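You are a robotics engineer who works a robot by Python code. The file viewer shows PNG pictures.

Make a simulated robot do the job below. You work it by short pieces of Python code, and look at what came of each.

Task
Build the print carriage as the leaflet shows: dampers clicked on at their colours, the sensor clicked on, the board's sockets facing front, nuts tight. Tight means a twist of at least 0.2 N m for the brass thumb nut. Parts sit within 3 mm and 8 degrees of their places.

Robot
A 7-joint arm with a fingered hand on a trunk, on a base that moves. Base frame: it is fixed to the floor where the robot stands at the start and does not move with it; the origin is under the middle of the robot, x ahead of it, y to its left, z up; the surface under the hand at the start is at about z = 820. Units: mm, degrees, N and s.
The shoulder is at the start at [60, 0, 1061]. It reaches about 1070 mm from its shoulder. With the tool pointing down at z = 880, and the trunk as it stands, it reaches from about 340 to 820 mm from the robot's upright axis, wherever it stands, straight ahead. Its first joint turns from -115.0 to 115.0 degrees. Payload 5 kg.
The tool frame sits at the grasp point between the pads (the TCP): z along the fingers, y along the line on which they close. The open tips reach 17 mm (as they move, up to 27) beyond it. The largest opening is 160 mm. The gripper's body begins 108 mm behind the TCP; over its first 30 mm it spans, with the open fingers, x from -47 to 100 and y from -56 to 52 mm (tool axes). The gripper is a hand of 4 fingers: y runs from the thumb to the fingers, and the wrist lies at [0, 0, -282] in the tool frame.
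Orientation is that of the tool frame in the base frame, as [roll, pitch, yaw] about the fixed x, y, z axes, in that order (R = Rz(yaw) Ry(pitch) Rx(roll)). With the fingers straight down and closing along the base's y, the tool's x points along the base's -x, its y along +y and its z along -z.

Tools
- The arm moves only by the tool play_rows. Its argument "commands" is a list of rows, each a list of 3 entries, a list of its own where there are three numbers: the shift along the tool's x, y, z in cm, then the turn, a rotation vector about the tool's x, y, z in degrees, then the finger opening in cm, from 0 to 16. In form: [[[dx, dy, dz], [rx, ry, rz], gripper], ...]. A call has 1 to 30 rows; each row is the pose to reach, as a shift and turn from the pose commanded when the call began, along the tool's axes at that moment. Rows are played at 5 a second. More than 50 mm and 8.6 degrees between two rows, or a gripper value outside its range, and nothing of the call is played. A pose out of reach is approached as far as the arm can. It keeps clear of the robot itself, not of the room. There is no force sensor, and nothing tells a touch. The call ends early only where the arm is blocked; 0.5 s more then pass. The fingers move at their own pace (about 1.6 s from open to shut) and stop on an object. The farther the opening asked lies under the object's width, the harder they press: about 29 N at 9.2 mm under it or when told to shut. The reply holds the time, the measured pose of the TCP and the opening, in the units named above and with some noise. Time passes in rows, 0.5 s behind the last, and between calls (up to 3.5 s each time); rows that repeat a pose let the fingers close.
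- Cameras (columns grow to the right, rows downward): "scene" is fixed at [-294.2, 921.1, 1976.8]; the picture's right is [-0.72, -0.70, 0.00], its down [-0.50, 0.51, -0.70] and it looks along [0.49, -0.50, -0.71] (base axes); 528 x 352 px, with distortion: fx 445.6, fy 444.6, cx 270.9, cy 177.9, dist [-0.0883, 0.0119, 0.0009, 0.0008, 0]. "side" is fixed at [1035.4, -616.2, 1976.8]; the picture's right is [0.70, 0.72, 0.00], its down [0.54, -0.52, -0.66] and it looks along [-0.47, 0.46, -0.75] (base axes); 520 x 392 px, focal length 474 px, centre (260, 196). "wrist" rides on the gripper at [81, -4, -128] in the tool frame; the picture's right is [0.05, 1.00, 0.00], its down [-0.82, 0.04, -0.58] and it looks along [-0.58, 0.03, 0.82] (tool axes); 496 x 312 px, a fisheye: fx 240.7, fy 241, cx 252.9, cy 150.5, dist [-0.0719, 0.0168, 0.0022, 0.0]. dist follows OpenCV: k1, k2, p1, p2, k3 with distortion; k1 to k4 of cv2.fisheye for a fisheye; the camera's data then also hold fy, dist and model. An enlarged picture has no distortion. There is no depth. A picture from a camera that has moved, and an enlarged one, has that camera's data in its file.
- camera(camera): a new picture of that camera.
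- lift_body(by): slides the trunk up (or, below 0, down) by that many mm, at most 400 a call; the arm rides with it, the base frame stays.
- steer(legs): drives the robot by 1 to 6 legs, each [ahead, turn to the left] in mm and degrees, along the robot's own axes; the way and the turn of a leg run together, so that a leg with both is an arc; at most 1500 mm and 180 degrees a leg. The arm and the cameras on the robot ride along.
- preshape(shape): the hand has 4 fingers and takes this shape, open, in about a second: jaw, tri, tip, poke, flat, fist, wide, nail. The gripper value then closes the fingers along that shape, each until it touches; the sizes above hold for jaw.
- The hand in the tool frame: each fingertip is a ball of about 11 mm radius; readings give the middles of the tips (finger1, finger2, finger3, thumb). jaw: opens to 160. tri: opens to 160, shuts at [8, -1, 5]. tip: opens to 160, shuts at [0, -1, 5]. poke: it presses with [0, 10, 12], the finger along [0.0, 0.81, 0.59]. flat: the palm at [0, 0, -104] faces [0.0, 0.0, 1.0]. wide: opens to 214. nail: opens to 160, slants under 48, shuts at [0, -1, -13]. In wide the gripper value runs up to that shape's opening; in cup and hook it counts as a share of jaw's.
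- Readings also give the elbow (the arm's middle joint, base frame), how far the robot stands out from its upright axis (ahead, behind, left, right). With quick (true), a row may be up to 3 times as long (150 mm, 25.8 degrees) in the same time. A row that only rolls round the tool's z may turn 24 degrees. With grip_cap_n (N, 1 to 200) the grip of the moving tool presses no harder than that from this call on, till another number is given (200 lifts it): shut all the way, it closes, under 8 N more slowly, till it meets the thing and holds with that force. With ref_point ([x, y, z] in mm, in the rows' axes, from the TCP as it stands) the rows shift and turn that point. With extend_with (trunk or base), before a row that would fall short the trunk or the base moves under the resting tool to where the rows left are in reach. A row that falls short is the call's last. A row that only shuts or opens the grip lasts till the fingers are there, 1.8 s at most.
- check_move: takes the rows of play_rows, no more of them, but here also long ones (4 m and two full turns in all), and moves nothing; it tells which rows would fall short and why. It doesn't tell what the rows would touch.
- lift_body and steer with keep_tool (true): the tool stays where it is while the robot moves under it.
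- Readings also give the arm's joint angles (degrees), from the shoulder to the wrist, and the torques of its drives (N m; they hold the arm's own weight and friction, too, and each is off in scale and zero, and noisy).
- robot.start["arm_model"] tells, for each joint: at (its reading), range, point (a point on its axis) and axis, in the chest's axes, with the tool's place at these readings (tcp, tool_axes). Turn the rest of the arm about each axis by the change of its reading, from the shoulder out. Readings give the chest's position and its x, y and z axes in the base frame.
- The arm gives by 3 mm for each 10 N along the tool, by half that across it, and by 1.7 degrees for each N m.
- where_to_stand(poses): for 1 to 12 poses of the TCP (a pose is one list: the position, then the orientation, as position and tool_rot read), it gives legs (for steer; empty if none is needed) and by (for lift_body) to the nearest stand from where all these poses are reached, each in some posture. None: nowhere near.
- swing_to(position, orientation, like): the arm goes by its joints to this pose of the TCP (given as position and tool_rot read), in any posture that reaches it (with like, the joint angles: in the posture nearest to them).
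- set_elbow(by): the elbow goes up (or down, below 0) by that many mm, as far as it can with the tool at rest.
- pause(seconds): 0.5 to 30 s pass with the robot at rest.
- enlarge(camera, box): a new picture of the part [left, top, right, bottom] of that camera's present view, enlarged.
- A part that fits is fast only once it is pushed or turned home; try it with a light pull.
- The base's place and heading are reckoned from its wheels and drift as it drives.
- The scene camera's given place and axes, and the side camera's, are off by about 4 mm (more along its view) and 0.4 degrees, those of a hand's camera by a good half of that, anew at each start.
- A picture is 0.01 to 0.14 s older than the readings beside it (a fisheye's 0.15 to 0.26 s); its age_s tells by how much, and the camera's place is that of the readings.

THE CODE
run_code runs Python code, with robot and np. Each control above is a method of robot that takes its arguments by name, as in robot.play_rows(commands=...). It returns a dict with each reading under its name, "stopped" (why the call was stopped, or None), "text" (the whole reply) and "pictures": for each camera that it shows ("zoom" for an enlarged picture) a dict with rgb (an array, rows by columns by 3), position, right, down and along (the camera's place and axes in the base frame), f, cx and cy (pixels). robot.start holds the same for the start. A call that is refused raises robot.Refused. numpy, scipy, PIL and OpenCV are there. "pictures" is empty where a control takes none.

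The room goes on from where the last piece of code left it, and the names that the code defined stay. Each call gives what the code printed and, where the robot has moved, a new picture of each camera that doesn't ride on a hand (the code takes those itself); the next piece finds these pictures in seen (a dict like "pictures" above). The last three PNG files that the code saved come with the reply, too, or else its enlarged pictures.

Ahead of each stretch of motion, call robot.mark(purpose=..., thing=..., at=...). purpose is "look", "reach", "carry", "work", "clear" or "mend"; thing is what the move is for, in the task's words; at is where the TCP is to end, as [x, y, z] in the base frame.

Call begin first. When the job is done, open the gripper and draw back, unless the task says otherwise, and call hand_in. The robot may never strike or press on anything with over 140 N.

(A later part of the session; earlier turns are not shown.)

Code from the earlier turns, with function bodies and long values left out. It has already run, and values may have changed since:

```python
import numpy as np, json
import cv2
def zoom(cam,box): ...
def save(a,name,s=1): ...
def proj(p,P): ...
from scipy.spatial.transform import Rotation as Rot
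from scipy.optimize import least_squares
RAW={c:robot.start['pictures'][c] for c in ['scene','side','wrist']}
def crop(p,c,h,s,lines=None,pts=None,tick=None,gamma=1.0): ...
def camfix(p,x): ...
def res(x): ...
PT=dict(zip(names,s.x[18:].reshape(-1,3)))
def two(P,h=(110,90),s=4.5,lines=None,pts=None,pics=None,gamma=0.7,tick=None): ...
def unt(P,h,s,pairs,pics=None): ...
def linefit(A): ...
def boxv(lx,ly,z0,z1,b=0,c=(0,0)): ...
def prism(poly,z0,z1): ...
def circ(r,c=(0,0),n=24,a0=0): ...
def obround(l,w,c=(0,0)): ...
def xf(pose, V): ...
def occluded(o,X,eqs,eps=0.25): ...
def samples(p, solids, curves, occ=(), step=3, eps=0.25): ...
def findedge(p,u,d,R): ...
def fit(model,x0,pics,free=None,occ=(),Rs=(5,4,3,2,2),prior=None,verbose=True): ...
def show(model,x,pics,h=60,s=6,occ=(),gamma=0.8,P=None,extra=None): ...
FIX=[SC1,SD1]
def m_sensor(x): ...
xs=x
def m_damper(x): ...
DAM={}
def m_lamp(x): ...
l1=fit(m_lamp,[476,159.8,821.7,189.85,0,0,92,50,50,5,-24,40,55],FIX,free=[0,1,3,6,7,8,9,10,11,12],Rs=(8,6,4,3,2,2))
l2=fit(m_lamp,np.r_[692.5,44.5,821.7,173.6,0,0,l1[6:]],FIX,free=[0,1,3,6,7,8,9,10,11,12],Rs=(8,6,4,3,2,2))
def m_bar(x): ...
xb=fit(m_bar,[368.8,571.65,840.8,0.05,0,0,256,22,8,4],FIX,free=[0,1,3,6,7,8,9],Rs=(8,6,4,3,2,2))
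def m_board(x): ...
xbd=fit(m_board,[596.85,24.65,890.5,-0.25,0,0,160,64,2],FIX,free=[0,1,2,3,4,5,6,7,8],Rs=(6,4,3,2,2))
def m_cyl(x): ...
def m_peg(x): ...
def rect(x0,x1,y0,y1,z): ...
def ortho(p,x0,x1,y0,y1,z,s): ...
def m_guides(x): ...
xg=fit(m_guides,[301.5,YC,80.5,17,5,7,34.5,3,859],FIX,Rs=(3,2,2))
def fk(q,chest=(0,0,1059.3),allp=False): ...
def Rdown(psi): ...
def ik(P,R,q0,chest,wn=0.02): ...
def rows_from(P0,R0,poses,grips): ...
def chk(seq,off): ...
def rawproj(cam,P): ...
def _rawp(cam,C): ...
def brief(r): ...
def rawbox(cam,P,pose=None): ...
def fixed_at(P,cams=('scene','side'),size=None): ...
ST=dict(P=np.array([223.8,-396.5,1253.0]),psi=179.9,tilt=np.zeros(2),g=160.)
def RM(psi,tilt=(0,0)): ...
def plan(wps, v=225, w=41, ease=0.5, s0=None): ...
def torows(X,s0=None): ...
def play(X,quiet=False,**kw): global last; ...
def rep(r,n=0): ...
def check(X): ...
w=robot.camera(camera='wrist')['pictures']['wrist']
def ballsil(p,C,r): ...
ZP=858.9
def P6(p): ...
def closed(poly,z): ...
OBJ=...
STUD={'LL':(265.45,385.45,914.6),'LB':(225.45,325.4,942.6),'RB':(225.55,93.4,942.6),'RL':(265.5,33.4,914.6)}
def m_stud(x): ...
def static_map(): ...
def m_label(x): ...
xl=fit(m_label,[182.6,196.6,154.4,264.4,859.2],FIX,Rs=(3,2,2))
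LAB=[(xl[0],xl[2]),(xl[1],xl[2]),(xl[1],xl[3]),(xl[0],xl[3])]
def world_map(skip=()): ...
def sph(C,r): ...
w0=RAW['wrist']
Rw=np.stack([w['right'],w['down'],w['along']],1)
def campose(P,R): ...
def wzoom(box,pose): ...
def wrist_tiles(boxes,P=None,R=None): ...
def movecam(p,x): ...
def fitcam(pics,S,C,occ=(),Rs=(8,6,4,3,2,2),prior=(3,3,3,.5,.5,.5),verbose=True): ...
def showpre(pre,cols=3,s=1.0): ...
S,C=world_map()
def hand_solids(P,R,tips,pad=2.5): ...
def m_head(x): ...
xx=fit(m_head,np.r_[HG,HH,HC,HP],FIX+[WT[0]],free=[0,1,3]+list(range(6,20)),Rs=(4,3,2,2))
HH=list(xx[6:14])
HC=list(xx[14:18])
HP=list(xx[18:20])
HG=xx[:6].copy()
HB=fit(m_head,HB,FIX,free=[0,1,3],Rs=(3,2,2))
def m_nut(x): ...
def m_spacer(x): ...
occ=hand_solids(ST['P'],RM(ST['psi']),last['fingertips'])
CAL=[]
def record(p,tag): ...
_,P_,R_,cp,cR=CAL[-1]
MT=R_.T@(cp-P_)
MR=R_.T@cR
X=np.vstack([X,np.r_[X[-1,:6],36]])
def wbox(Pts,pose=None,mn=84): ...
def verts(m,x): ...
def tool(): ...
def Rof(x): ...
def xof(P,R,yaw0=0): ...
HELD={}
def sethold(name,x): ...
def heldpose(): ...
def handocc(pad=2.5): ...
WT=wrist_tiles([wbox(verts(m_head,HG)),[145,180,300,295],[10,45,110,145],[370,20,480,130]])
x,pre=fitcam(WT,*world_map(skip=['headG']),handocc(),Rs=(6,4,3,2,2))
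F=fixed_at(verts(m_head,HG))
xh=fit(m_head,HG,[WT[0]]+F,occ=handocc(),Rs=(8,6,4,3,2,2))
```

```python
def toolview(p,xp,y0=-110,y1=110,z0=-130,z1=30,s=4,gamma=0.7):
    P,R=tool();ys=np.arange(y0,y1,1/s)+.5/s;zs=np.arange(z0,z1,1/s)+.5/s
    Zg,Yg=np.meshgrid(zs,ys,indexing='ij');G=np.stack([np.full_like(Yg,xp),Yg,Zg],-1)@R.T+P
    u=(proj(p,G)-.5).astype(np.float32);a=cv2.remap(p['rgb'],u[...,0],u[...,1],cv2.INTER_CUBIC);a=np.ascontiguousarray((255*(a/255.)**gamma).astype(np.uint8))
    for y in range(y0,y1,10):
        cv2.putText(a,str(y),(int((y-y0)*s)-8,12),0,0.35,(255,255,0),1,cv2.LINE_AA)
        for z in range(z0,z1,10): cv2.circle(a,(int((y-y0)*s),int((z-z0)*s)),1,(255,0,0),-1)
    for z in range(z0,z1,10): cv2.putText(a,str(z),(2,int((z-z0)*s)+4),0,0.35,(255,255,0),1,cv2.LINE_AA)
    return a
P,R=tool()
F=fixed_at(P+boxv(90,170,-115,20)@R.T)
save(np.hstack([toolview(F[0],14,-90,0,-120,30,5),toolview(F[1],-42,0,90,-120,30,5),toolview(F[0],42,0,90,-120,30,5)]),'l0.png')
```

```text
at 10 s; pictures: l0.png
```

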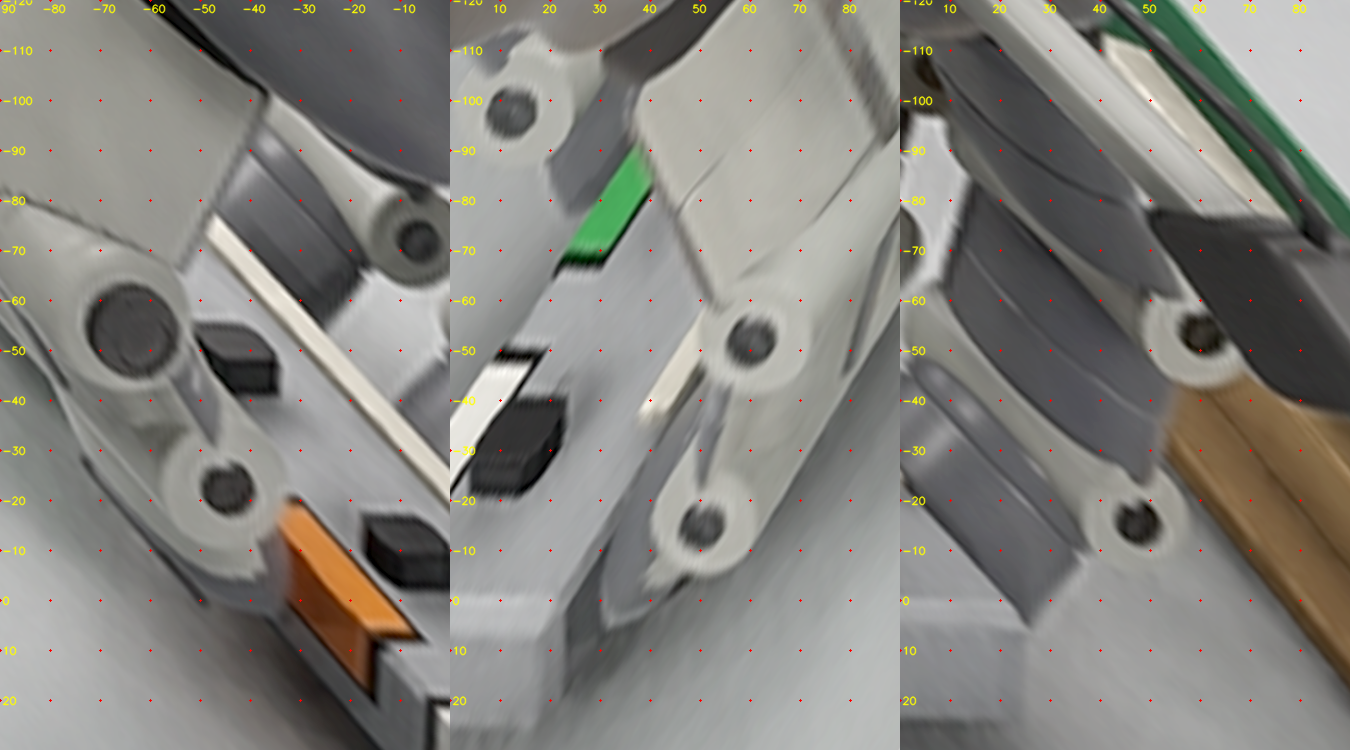

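```python
def toolfor(xo,psi0=None):
    Ro=Rof(P6(xo));R=Ro@HELD['R'].T;P=np.array(xo[:3],float)-R@HELD['t']
    y=xof(P,R@np.diag([1,-1,-1.]),xo[3]-HELD['dyaw'] if psi0 is None else psi0)
    return dict(P=P,psi=y[3],tilt=y[4:6])
sethold('headG',xh);print(HELD)
ZH=ZP-8.0
goal=toolfor([229.5,159.4,ZH+13,0]);print(goal)
P=ST['P']
X=plan([dict(P=[P[0],P[1],945],r=60,v=180),dict(P=[330,150,950],psi=goal['psi'],tilt=goal['tilt'],r=60),dict(P=[goal['P'][0],goal['P'][1],945],r=35),dict(goal,v=110)])
if check(X):
    robot.mark(purpose='carry',thing='grey print head',at=[230,159,879]);r=play(X)
```

```text
{'name': 'headG', 't': array([ 0.12380258, -0.97712068, 27.41405975]), 'R': array([[-0.00246576,  0.99999351, -0.00262556],
       [ 0.99955109,  0.00254305,  0.02985213],
       [ 0.02985862, -0.00255077, -0.99955088]]), 'dyaw': np.float64(-90.1435244391385)}
{'P': array([229.6584414 , 159.34861015, 891.33124166]), 'psi': np.float64(90.1435244391385), 'tilt': array([-0.14617045, -1.7110289 ])}
13 every row is in reach
rows 13 t 13.0 cmd [229.7 159.3 891.3] psi 90.1 g 36.0 | read-cmd [0.  2.2 0.7] rot [-0.05  0.21  0.16] grip 42.9
  tips [[29.8, 30.9, 5.3], [0.1, 31.2, 6.5], [-30.3, 30.1, 6.3], [0.0, -31.9, 2.7]] 
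  q [11.4, 17.4, 43.5, 142.4, -37.4, 30.8, 49.2] tau [-0.09, -13.43, 1.66, -5.98, -0.08, -0.21, -0.05] cz 1146.8
at 13 s; pictures: scene, side
```

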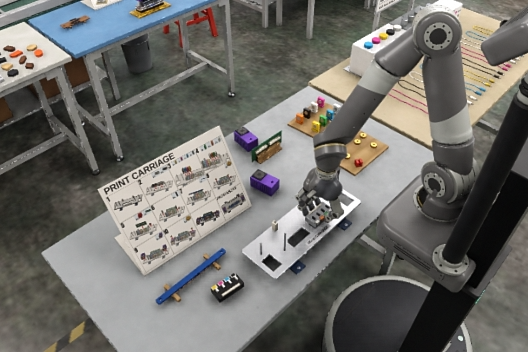

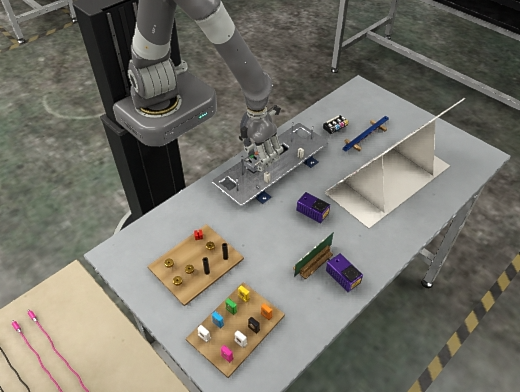

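```python
w=robot.camera(camera='wrist')['pictures']['wrist'];save(w['rgb'],'l2.png',2.5)
xh0=heldpose()
WT=wrist_tiles([wbox(verts(m_head,xh0)),[120,0,240,120],[290,0,420,130],[190,190,290,290],[290,200,400,310]])
hs=m_head(xh0)[0]
x,pre=fitcam(WT,*world_map(skip=['headG']),handocc()+hs,Rs=(8,6,4,3,2,2));record(WT[0],'hoverGP')
save(showpre(pre,3,1.2),'l1.png')
F=fixed_at(verts(m_head,xh0))
xh=fit(m_head,xh0,[WT[0]]+F,occ=handocc(),Rs=(8,6,4,3,2,2))
fit(m_head,xh,[WT[0]],occ=handocc(),Rs=(2,2));fit(m_head,xh,F,occ=handocc(),Rs=(2,2))
save(show(m_head,xh,[WT[0]]+F,(165,165),1.8,occ=handocc()),'l0.png')
```

```text
cam [-0.28 -1.31  2.82  0.04  0.03  0.01] n [87, 159, 27, 277, 25] mad [0.19, 0.17, 0.09, 0.51, 0.96]
fit [229.4  159.69 864.84   0.2   -0.71  -0.88] n [442, 282, 146] mad [0.51, 0.42, 0.28]
fit [229.38 160.14 865.95   0.14  -0.03  -1.04] n [464] mad [0.22]
fit [228.96 160.17 864.73   0.29  -0.12  -0.41] n [283, 145] mad [0.15, 0.22]
at 13 s; pictures: l2.png, l1.png, l0.png
```

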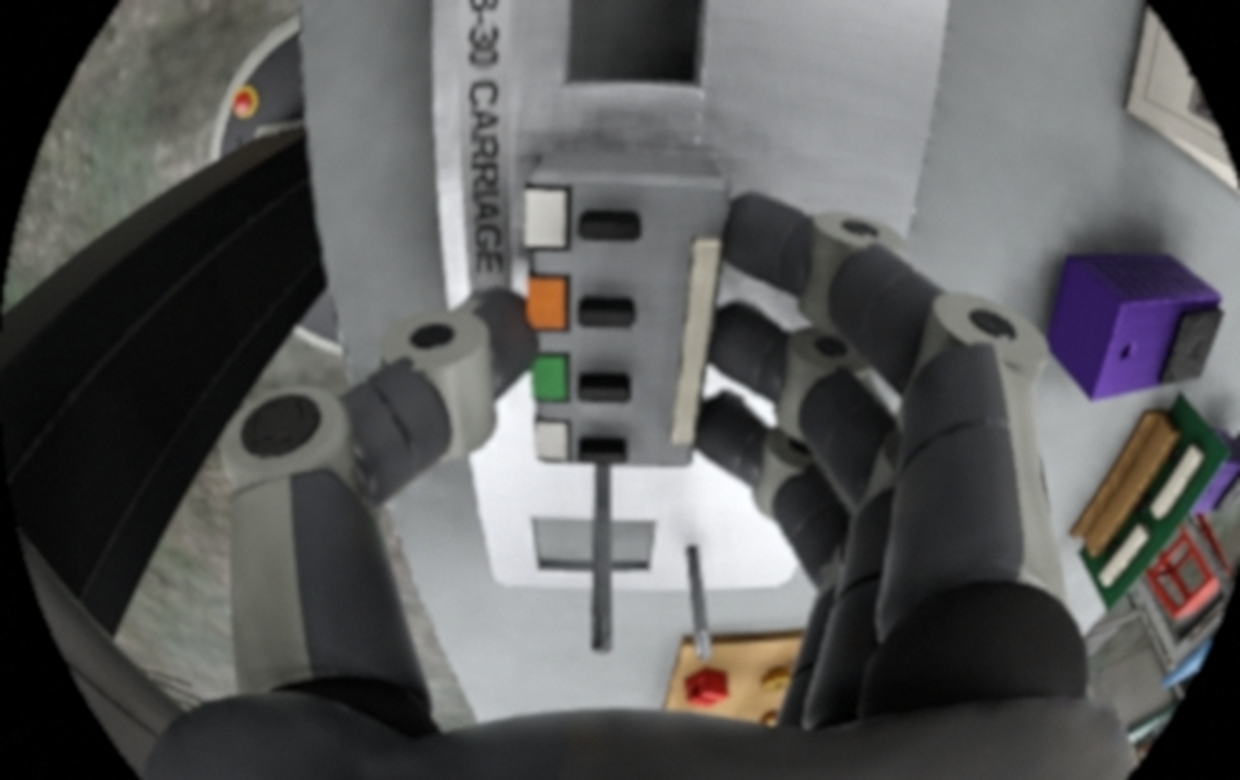

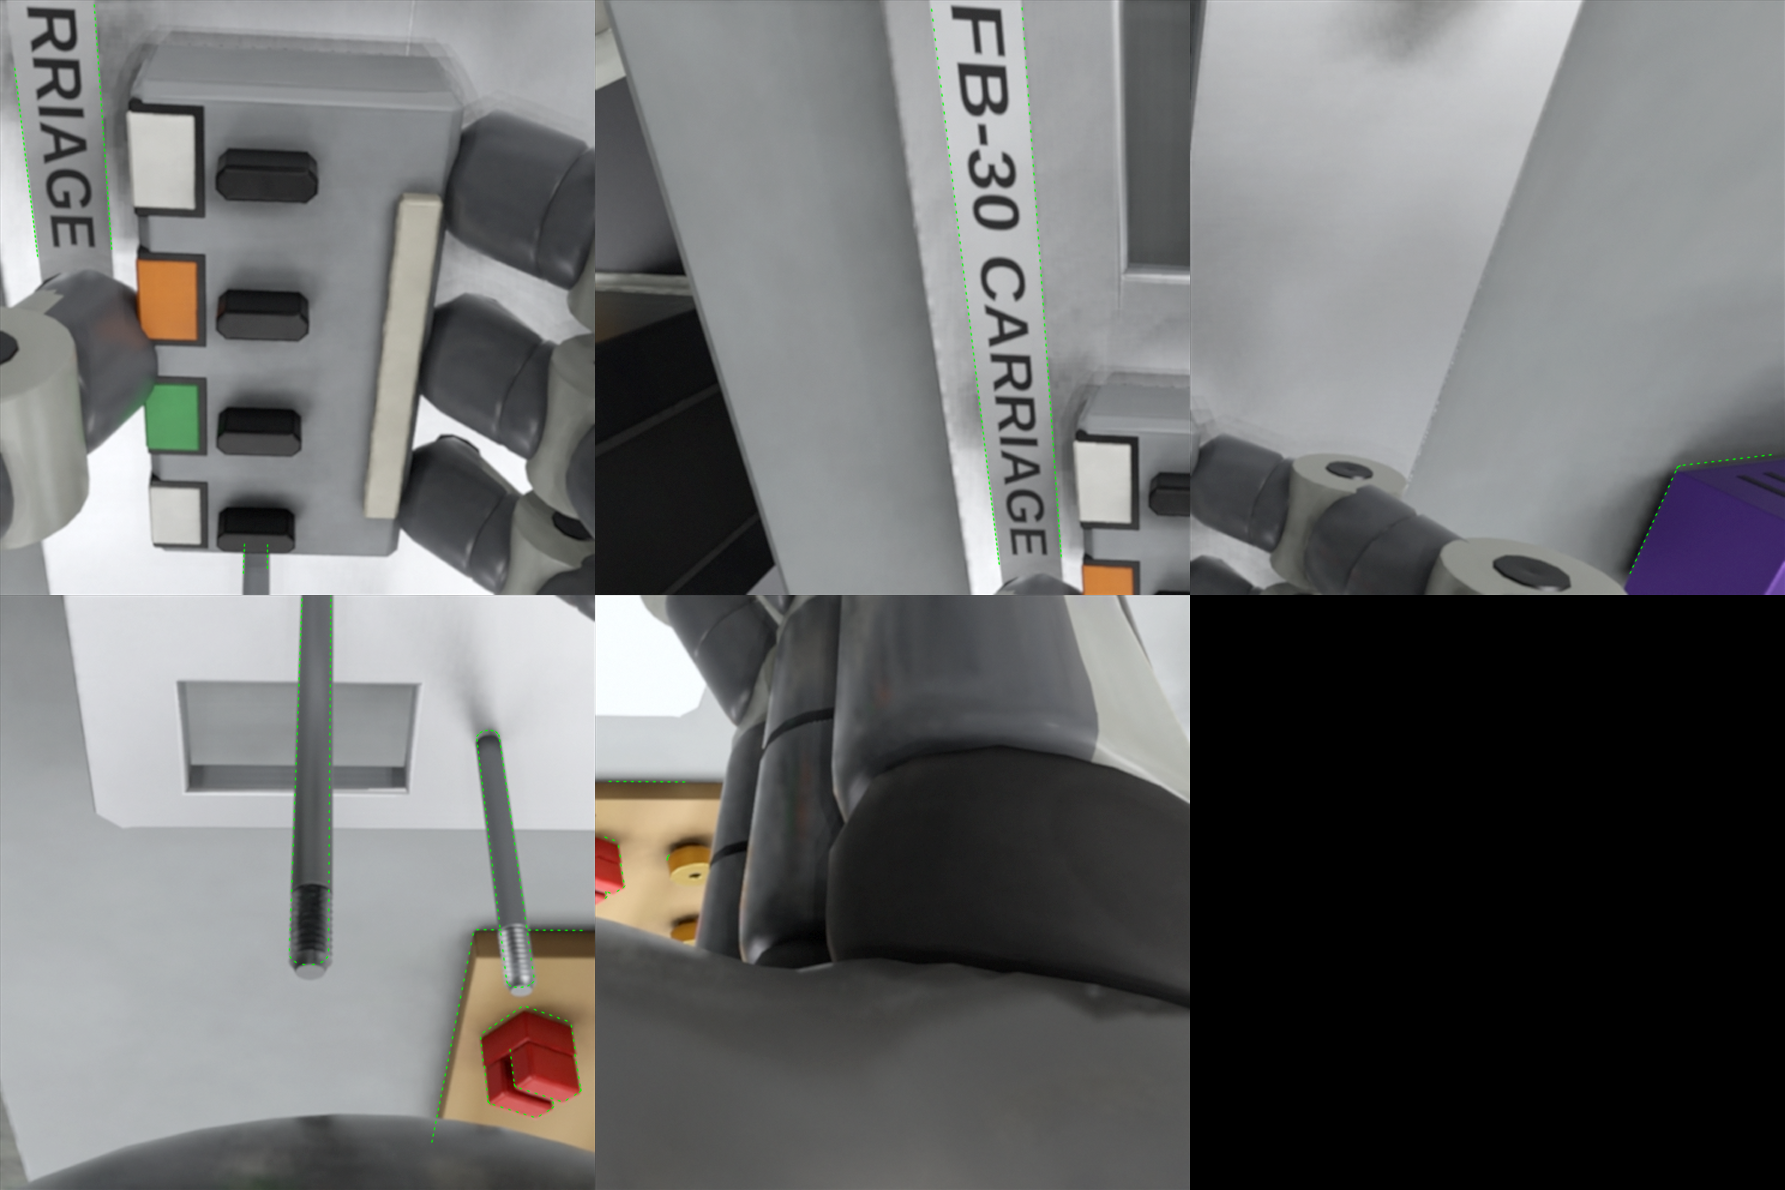

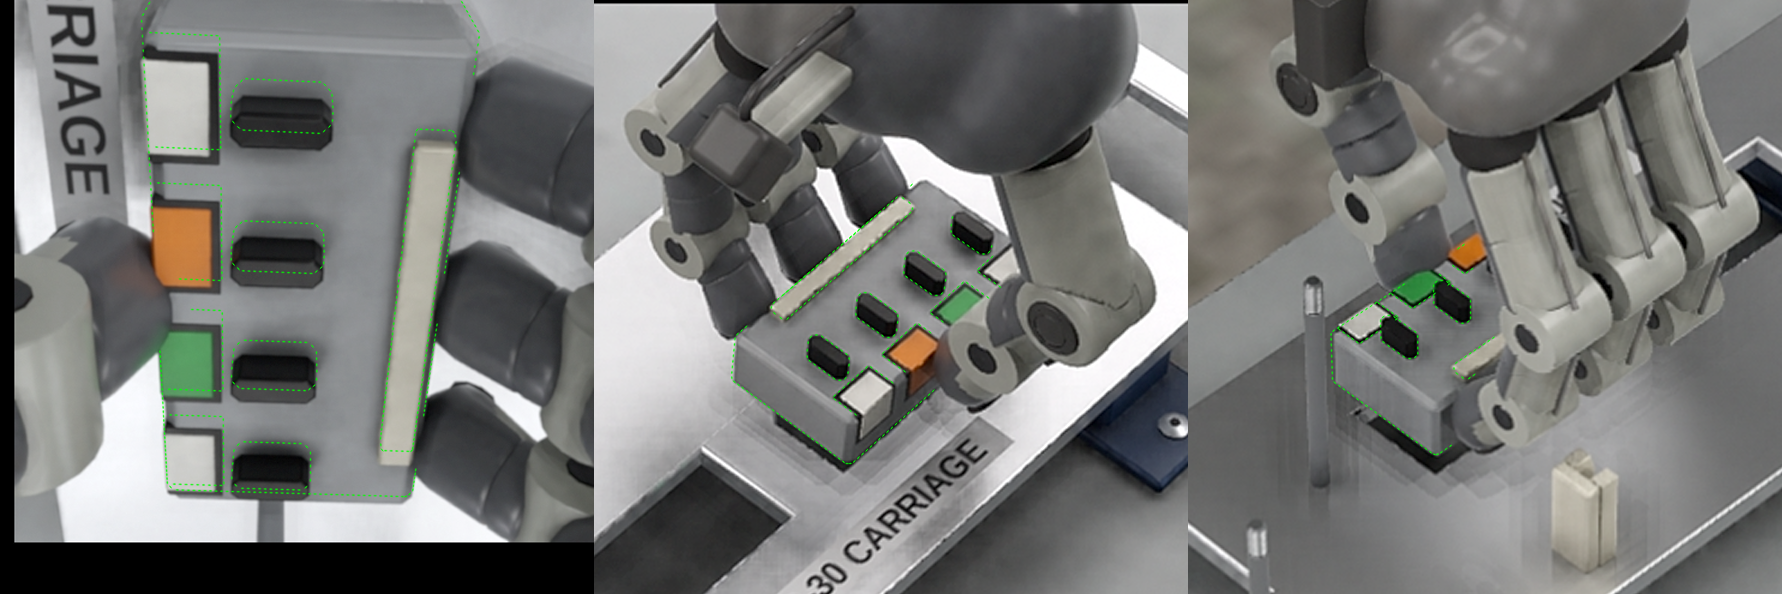

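```python
def winpolys(w):
    hx,hy,hl,hw,ch,lx,ly,ll,lw,yc=w
    W=[]
    for sg in(-1,1):
        c=yc+sg*hy;W.append([(hx-hw/2,c-hl/2),(hx+hw/2,c-hl/2),(hx+hw/2,c+hl/2-ch),(hx+hw/2-ch,c+hl/2),(hx-hw/2,c+hl/2)])
        c=yc+sg*ly;W.append([(lx-ll/2,c-lw/2),(lx+ll/2,c-lw/2),(lx+ll/2,c+lw/2),(lx-ll/2,c+lw/2)])
    return [np.array(p) for p in W]
def winedges(w,o,which=(0,1,2,3)):
    C=[]
    for j,poly in enumerate(winpolys(w)):
        if j not in which: continue
        for a,b in zip(poly,np.roll(poly,-1,0)):
            d=b-a;n=np.array([-d[1],d[0]])/np.linalg.norm(d)
            if n@(o[:2]-a)<-6: C.append(np.array([[*a,ZP-.7],[*b,ZP-.7]]))
    return C
def m_plate(x):
    x0,x1,y0,y1,c,t=x;V=[]
    for ins,z in((0.7,ZP),(0,ZP-.7),(0,ZP-t+.7),(0.7,ZP-t)):
        V+=[(xx+sx*(ins+a),yy+sy*(ins+b),z) for xx,sx in((x0,1),(x1,-1)) for yy,sy in((y0,1),(y1,-1)) for a,b in((c,0),(0,c))]
    return [np.array(V)],[]
PL=fit(m_plate,[175,319.5,-0.6,419.4,6,6],FIX,Rs=(4,3,2,2))
WN=np.array([229.5,50,77,35,9,222.5,176,52,38,209.4])
for R_ in(3,2,2):
    D=[]
    for p in FIX:
        C=winedges(WN,p['position']);ia,ib,tt,u,d=samples(p,[np.array([[0,0,0],[1,0,0],[0,1,0],[0,0,1.]])*5+[500,200,822]],C);ok=ia>=4
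        q,n,w_=findedge(p,u[ok],d[ok],R_);D.append((p,ia[ok]-4,ib[ok]-4,tt[ok],q,n,w_))
    def rr(w):
        o=[]
        for p,ia,ib,tt,q,n,w_ in D:
            V=np.vstack(winedges(w,p['position']));o.append(((proj(p,V[ia]*(1-tt)+V[ib]*tt)-q)*n).sum(1)*w_)
        return np.concatenate(o+[(w-WN)*0.05])
    s=least_squares(rr,WN,loss='cauchy',f_scale=0.5);WN=s.x
print(WN.round(2),np.median(abs(s.fun)))
WOPEN=[0,1,2,3]
def static_map():
    S=list(m_guides(xg)[0])+m_plate(PL)[0]
    if OBJ['sensor'][1][2]<850: S+=m_peg([301.5,87.4,ZP,0,0,0,14,5,7])[0]
    for v in STUD.values(): S.append(prism(circ(2.5,v[:2],12),ZP,v[2]-10));S+=m_stud(list(v[:2])+[v[2]-.2,3.0])[0]
    S.append(prism([PT[k][:2] for k in('nt1','nt2','nt3','nt4')],821.7,829.7))
    S.append(prism([PT[k][:2] for k in('dt1','dt2','dt3')]+[(PT['dt1']+PT['dt3']-PT['dt2'])[:2]],821.7,829.7))
    C=[closed(LAB,ZP+0.3)]+winedges(WN,campose(*tool())['position'],WOPEN)
    return S,C
def fitcam(pics,S,C,occ=(),Rs=(8,6,4,3,2,2),prior=(1,1,1,.15,.15,.15),verbose=True):
    x=np.zeros(6);pre=[]
    for p in pics:
        al=np.array(p['along']);o=p['position'];H,W=p['rgb'].shape[:2]
        def clipv(V):
            dd=(V-o)@al
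            if dd.min()>=15: return V
            if dd.max()<15: return None
            a,b=V[dd>=15],V[dd<15];da,db=dd[dd>=15],dd[dd<15]
            t=(da[:,None]-15)/(da[:,None]-db[None,:]);return np.vstack([a,(a[:,None]+(b[None]-a[:,None])*t[...,None]).reshape(-1,3)])
        def vis(V):
            if V is None or ((V-o)@al).min()<14: return False
            u=proj(p,V);return u[:,0].max()>0 and u[:,1].max()>0 and u[:,0].min()<W and u[:,1].min()<H
        S2=[V for V in map(clipv,S) if vis(V)];C2=[V for V in C if vis(V)]
        if not S2: continue
        ia,ib,tt,u,d=samples(p,S2,C2,occ,step=6,eps=0.9);V2=np.vstack(S2+C2)
        if len(u): pre.append((p,V2[ia]*(1-tt)+V2[ib]*tt,d))
    for R in Rs:
        D=[]
        for p,X,d in pre:
            q,n,w_=findedge(p,proj(camfix(p,x),X),d,R*p['k']);D.append((p,X,q,n,w_))
        def r(y,split=False):
            o=[((proj(camfix(p,y),X)-q)*n).sum(1)*w_/p['k'] for p,X,q,n,w_ in D]
            return o if split else np.concatenate(o+[np.repeat(y/np.array(prior)*0.3,25)])
        s=least_squares(r,x,loss='cauchy',f_scale=max(0.25*R,0.5));x=s.x
    if verbose: print('cam',x.round(2),'n',[int((d[4]>.3).sum()) for d in D],'mad',[round(float(np.median(abs(o[d[4]>.3]))),2) for o,d in zip(r(x,True),D) if (d[4]>.3).any()])
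    for p in pics: p.update(camfix(p,x))
    return x,pre
CAL.pop()
for p in WT: p.update(campose(*tool()))
WT+=wrist_tiles([[400,80,496,176],[200,0,300,100]])
WOPEN=[1,2,3]
x,pre=fitcam(WT,*world_map(skip=['headG']),handocc()+hs,Rs=(10,8,6,4,3,2,2));record(WT[0],'hoverGP')
save(showpre(pre,4,0.95),'l1.png')
xF=fit(m_head,xh,F,occ=handocc(),Rs=(3,2,2))
fit(m_head,xF,[WT[0]],occ=handocc(),Rs=(8,6,4,3,2,2))
xh=fit(m_head,xF,[WT[0]]+F,occ=handocc(),Rs=(6,4,3,2,2))
save(show(m_head,xh,[WT[0]]+F,(165,165),1.8,occ=handocc()),'l0.png')
```

```text
fit [174.46 319.11  -0.3  419.39   5.69   8.9 ] n [524, 561] mad [0.24, 0.21]
[229.25  50.02  77.54  35.53   9.15 222.16 175.88  51.62  37.63 209.51] 0.19992452279778578
cam [-0.33  1.79  2.34 -0.19  0.05 -0.1 ] n [130, 394, 167, 626, 45, 321, 83] mad [0.22, 0.41, 0.13, 0.18, 0.32, 0.26, 0.39]
fit [228.94 160.17 864.73   0.29  -0.13  -0.39] n [283, 145] mad [0.16, 0.22]
fit [228.86 160.68 866.     0.01  -0.28  -0.46] n [654] mad [0.17]
fit [228.95 160.41 865.34   0.09  -0.23  -0.59] n [652, 285, 143] mad [0.36, 0.31, 0.99]
at 13 s; pictures: l1.png, l0.png
```

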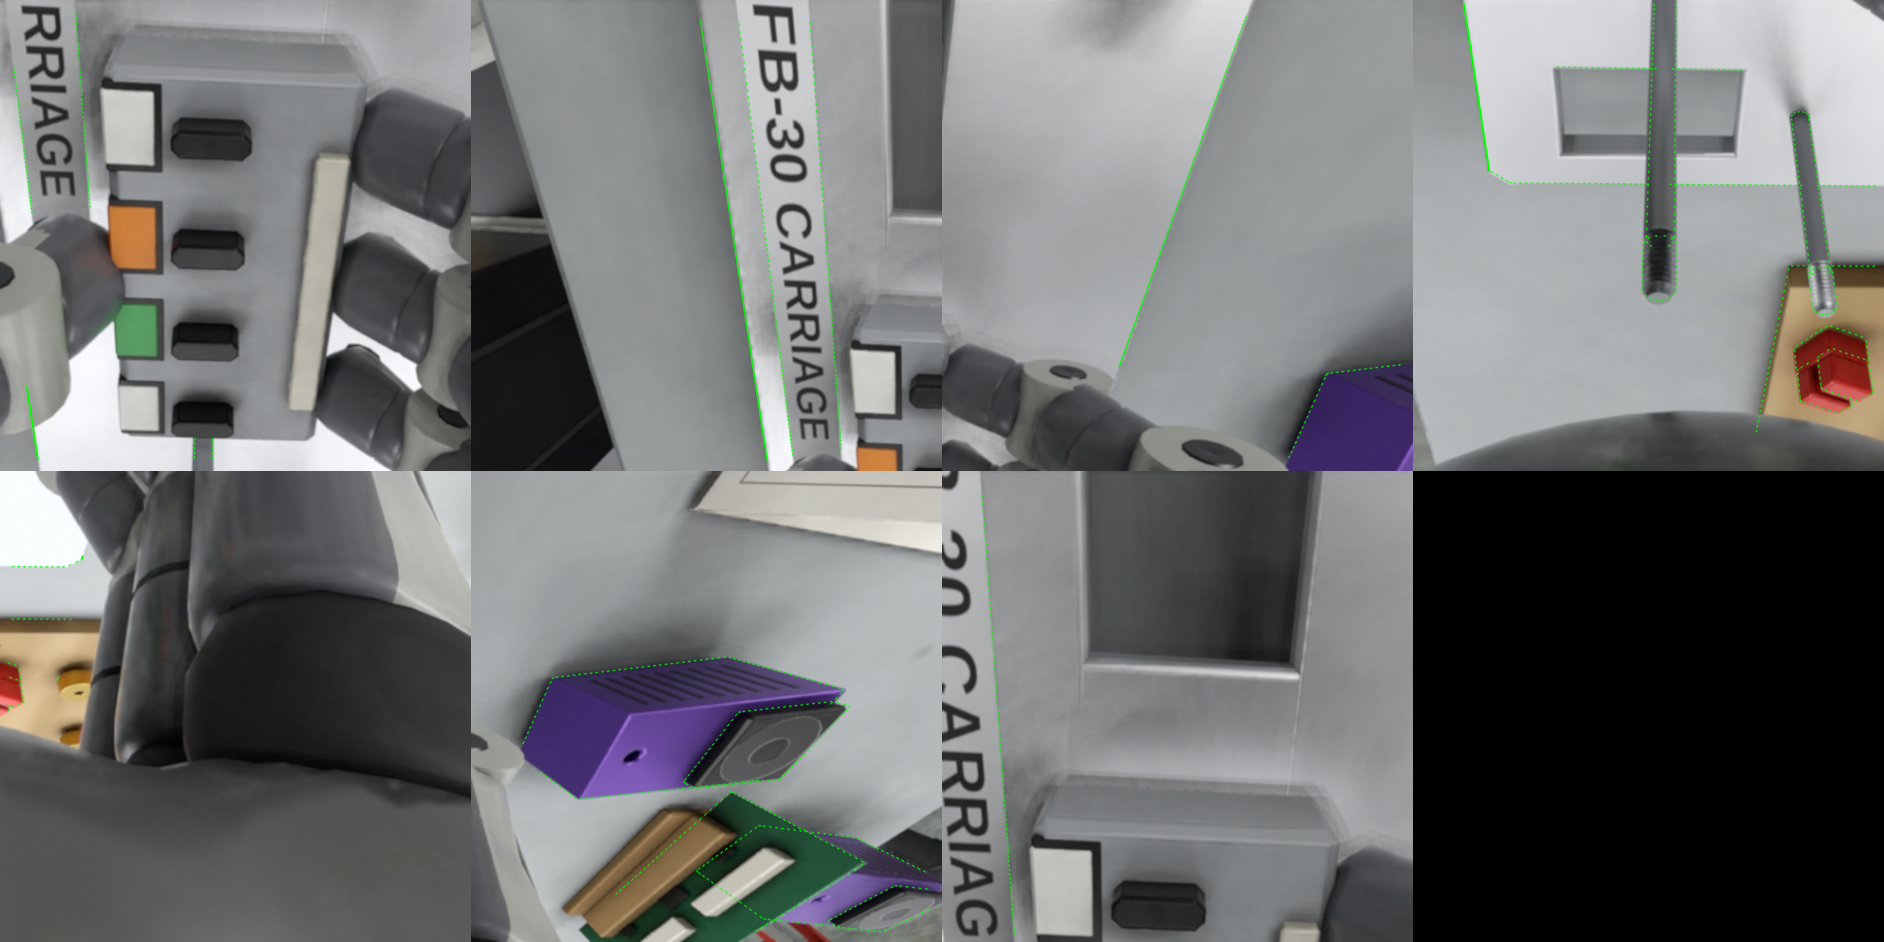

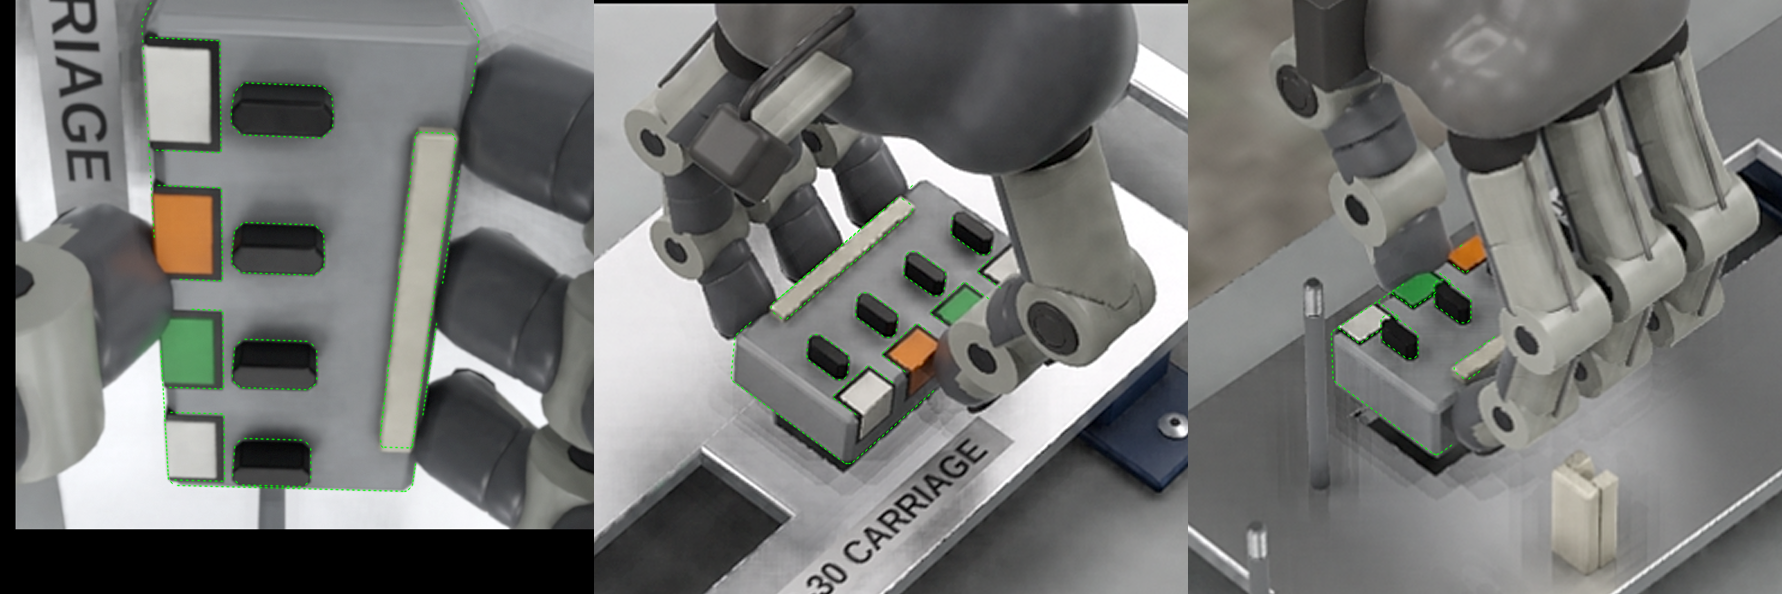

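```python
CAL.pop()
xh=np.array([228.92,160.2,864.75,0.15,-0.2,-0.45]);sethold('headG',xh)
g1=toolfor([229.3,159.45,ZH+10,0]);g2=toolfor([229.3,159.45,ZH-0.3,0])
X=plan([dict(g1,v=25,r=2),dict(g2,v=25)],ease=0.2)
r=play(X)
```

```text
rows 4 t 14.0 cmd [230.2 158.5 877.2] psi 90.0 g 36.0 | read-cmd [-0.3  0.7  2.3] rot [0.25 0.16 0.21] grip 43.0
  tips [[29.8, 30.9, 5.3], [0.1, 31.2, 6.5], [-30.3, 30.1, 6.3], [0.0, -31.9, 2.7]] 
  q [9.7, 19.7, 41.0, 142.2, -39.6, 29.0, 51.5] tau [0.35, -12.02, 1.2, -5.0, -0.25, -0.04, -0.1] cz 1145.0
at 14 s; pictures: scene, side
```

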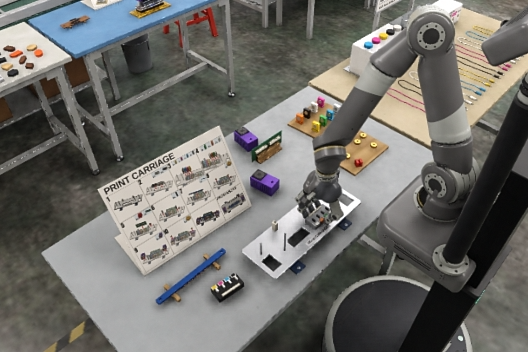

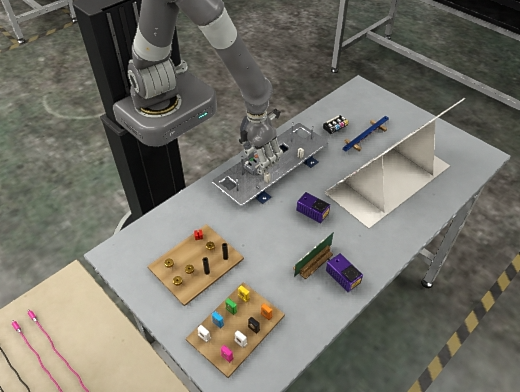

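```python
xh0=heldpose();F=fixed_at(verts(m_head,xh0))
xF=fit(m_head,xh0,F,occ=handocc(),Rs=(6,4,3,2,2));print(xh0.round(2))
save(show(m_head,xF,F,(130,120),3.2,occ=handocc()),'l0.png')
```

```text
fit [229.61 159.08 852.87   0.14   0.18  -0.27] n [286, 148] mad [0.18, 0.28]
[229.3  159.45 850.6    0.     0.     0.  ]
at 14 s; pictures: l0.png
```

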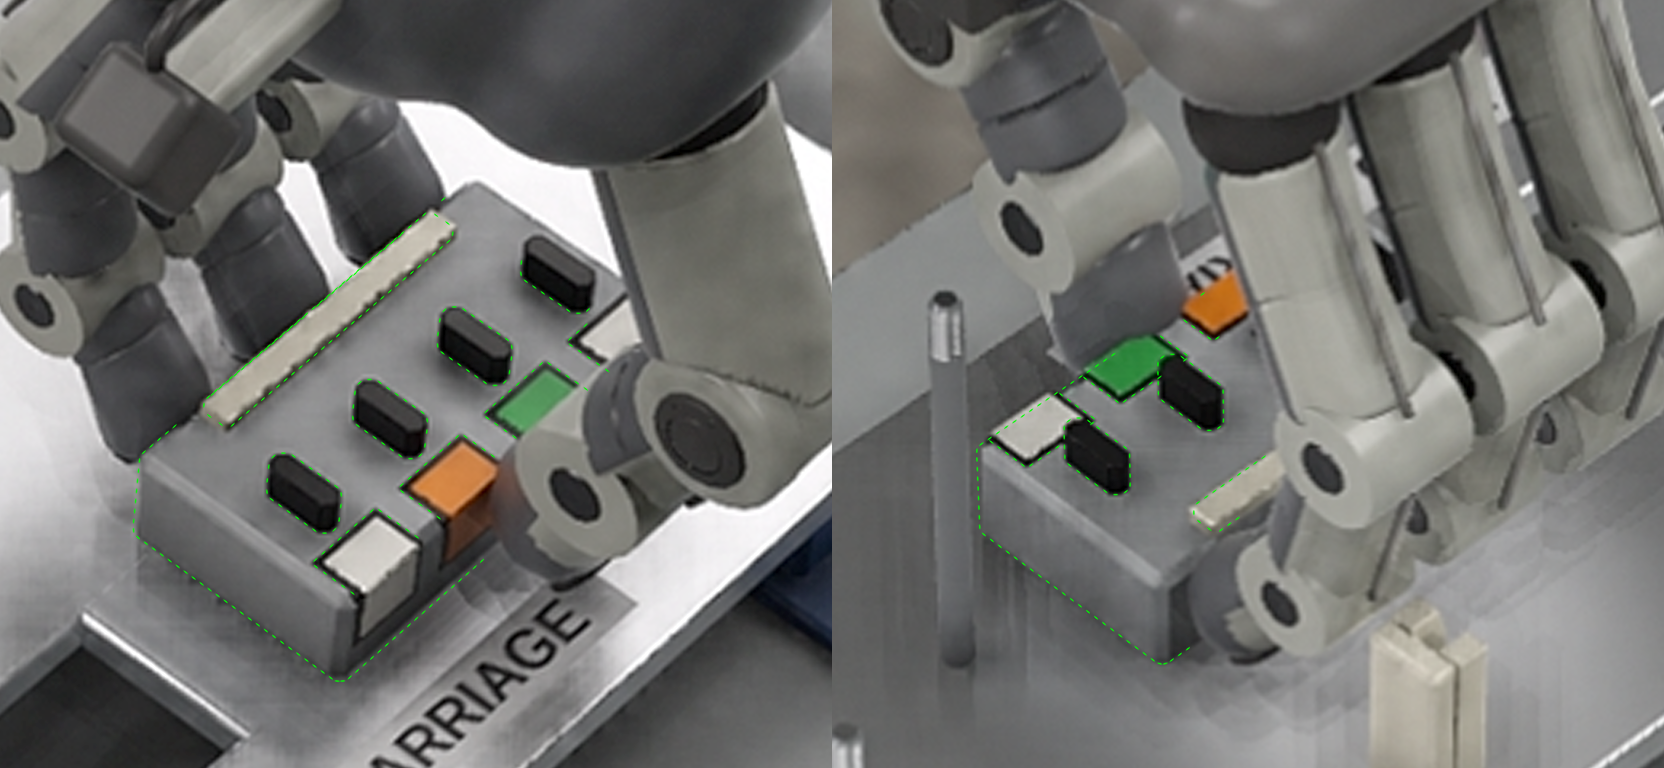

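```python
OBJ['headG']=(m_head,P6([229.6,159.1,852.9,0.1]));ZH=852.9;HH[2]=6.2
def grip(g,**kw): return play(np.r_[ST['P'],ST['psi'],ST['tilt'],g],**kw)
P=ST['P'].copy()
X0=np.r_[P,ST['psi'],ST['tilt'],51][None]
s0=dict(ST);s0['g']=51
X1=plan([dict(P=[P[0],P[1],915],v=130),dict(P=[P[0]+5,P[1]+5,985],psi=97,r=45),dict(P=[HB[0],HB[1]-40,985],psi=HB[3]+82,tilt=[0,0],g=66,r=60),dict(P=[HB[0],HB[1],900],psi=HB[3]+90,r=25),dict(P=[HB[0],HB[1],849.0],g=60,v=110)],s0=s0)
X=np.vstack([X0,X1]);print(len(X))
if check(X):
    robot.mark(purpose='clear',thing='grey print head',at=[235,165,975]);play(X[:6],quiet=True)
    robot.mark(purpose='reach',thing='black print head',at=[263,526,849]);play(X[6:])
```

```text
30
30 every row is in reach
rows 24 t 21.4 cmd [262.5 525.7 849. ] psi 262.8 g 60.0 | read-cmd [-0.7  1.7  1. ] rot [0.11 0.09 0.14] grip 59.9
  tips [[30.1, 40.5, 7.8], [-0.5, 40.7, 5.4], [-30.5, 41.0, 6.9], [0.1, -42.7, 4.1]] 
  q [-23.8, 62.4, 54.7, 87.5, -75.8, 71.1, -99.4] tau [0.55, -29.24, 10.22, -5.72, 0.05, -0.12, -0.06] cz 1146.3
at 21 s; pictures: scene, side
```

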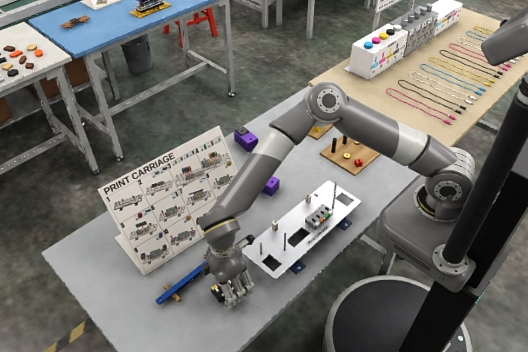

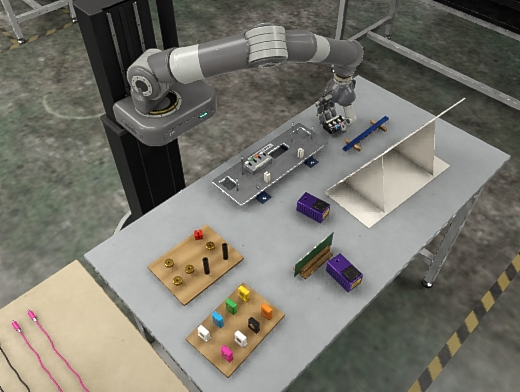

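```python
print(last['elbow'])
def measure(name,x0=None,free=None,Rs=(5,4,3,2,2),occ=None,save_as=None,h=(130,120),s=3.2,prior=None):
    m,x=OBJ[name];x=np.array(x if x0 is None else x0,float)
    F=fixed_at(verts(m,x));occ=(handocc()+world_map(skip=[name])[0]) if occ is None else occ
    x=fit(m,x,F,free=free,occ=occ,Rs=Rs,prior=prior)
    if save_as: save(show(m,x,F,h,s,occ=occ),save_as)
    return x
xg_=measure('headG',save_as='l0.png');OBJ['headG']=(m_head,xg_)
WT=wrist_tiles([wbox(verts(m_head,HB)),[190,190,300,300],[20,60,130,170],[100,0,220,120]])
x,pre=fitcam(WT,*world_map(),handocc(),Rs=(10,8,6,4,3,2,2));record(WT[0],'atB')
save(showpre(pre,4,0.95),'l1.png')
```

```text
[248.6, 171.0, 1301.9]
fit [229.77 159.07 852.83   0.1    0.08  -0.42] n [385, 362] mad [0.26, 0.33]
cam [-1.   -0.16  0.37  0.12  0.56  0.17] n [521, 7, 63, 82] mad [0.29, 0.21, 0.18, 0.26]
at 21 s; pictures: l0.png, l1.png
```

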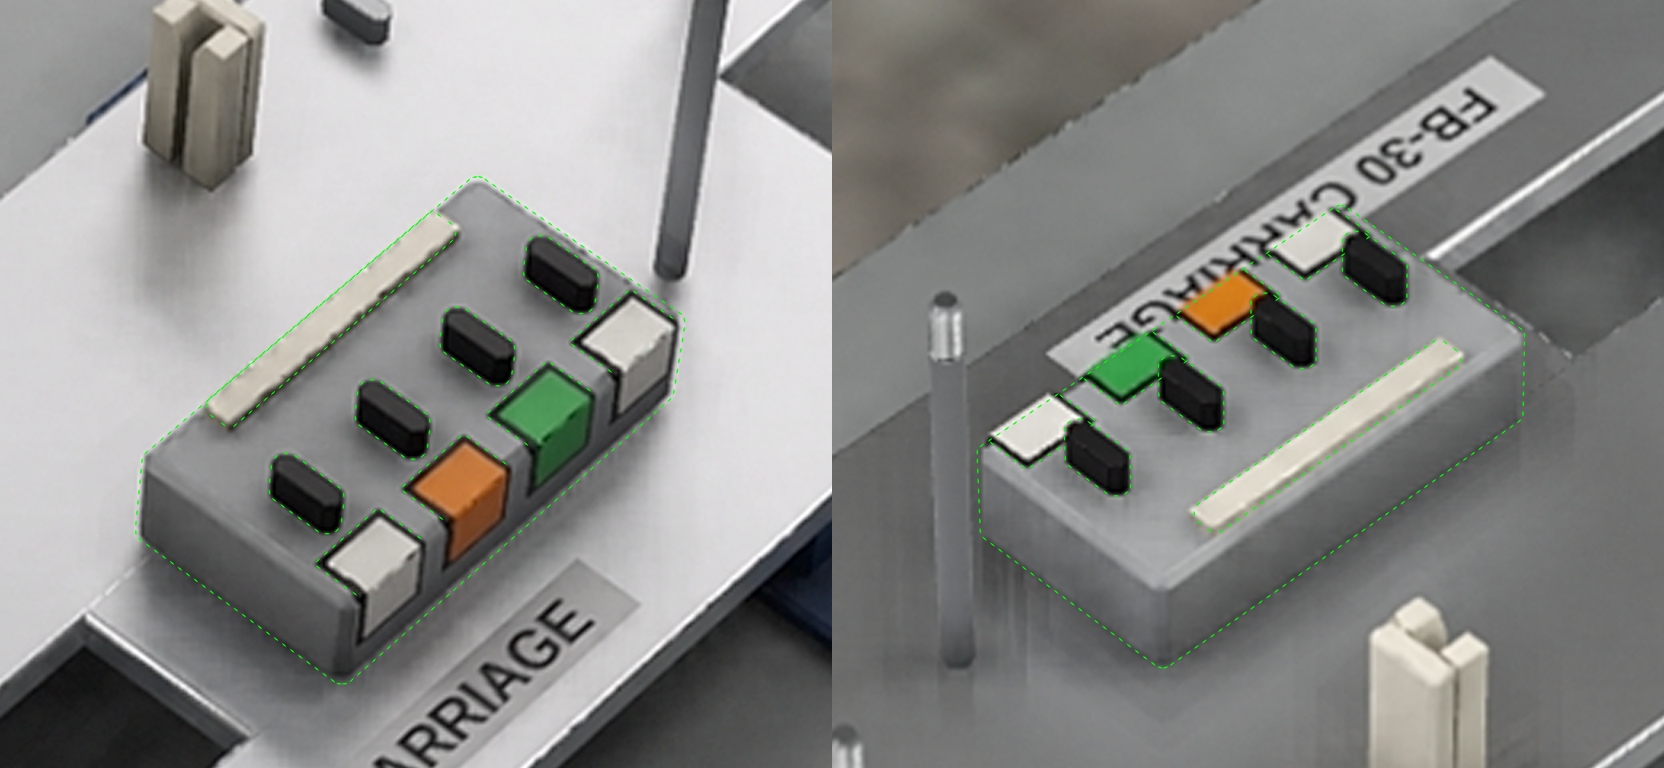

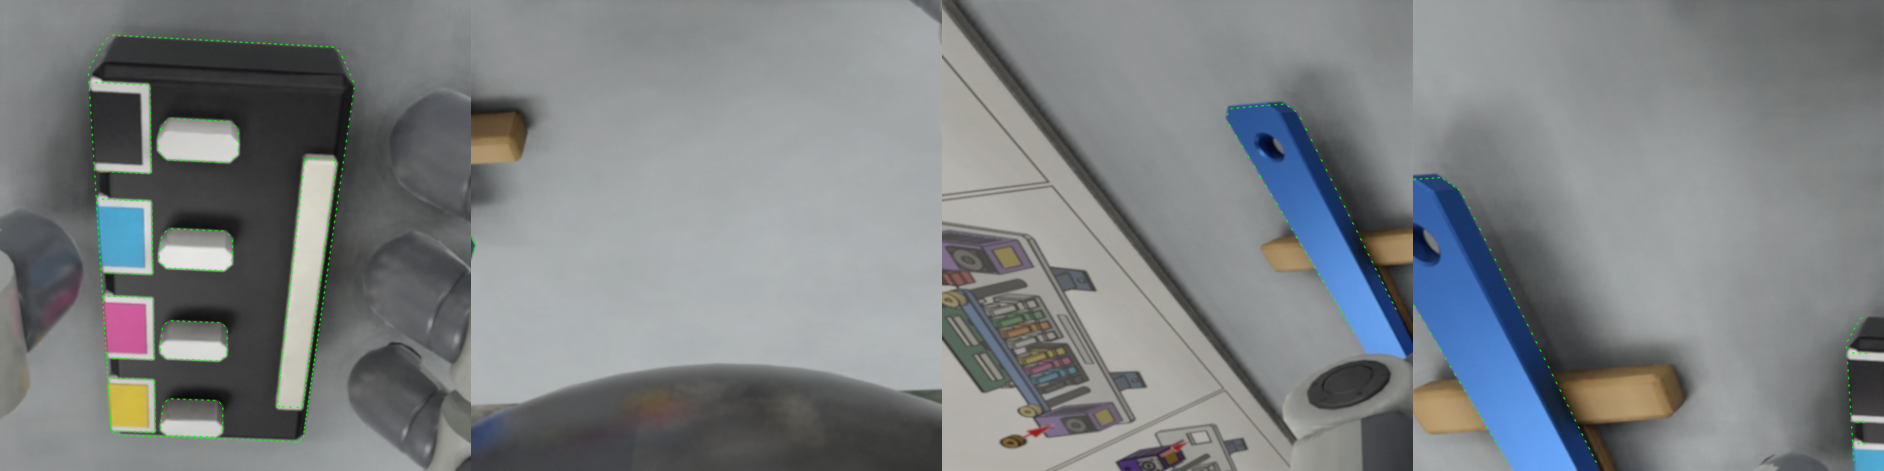

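```python
r=grip(37)
```

```text
rows 1 t 22.7 cmd [262.5 525.7 849. ] psi 262.8 g 37.0 | read-cmd [-0.7  1.8  0.9] rot [0.11 0.09 0.14] grip 42.4
  tips [[30.4, 31.1, 5.8], [0.2, 31.1, 6.3], [-29.9, 31.3, 5.6], [0.6, -31.9, 2.7]] 
  q [-23.8, 62.4, 54.7, 87.5, -75.8, 71.1, -99.4] tau [0.19, -29.11, 10.44, -6.45, 0.07, 0.02, -0.17] cz 1146.3
at 23 s; pictures: scene, side
```

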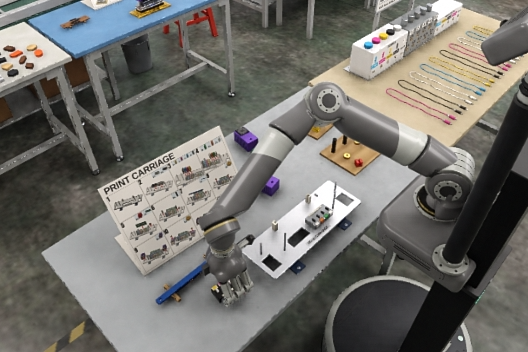

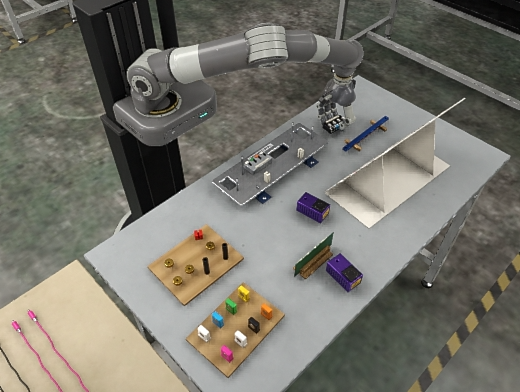

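```python
xh=measure('headB',save_as='l0.png')
WT=wrist_tiles([wbox(verts(m_head,HB))])
xw=fit(m_head,xh,WT,occ=handocc(),Rs=(12,10,8,6,4,3,2,2))
save(show(m_head,xw,WT,(165,165),2,occ=handocc()),'l1.png')
```

```text
fit [261.4  525.71 821.97 172.8   -0.44  -1.26] n [92, 240] mad [0.29, 0.35]
fit [263.72 525.96 821.02 172.71  -0.12  -1.18] n [636] mad [0.22]
at 23 s; pictures: l0.png, l1.png
```

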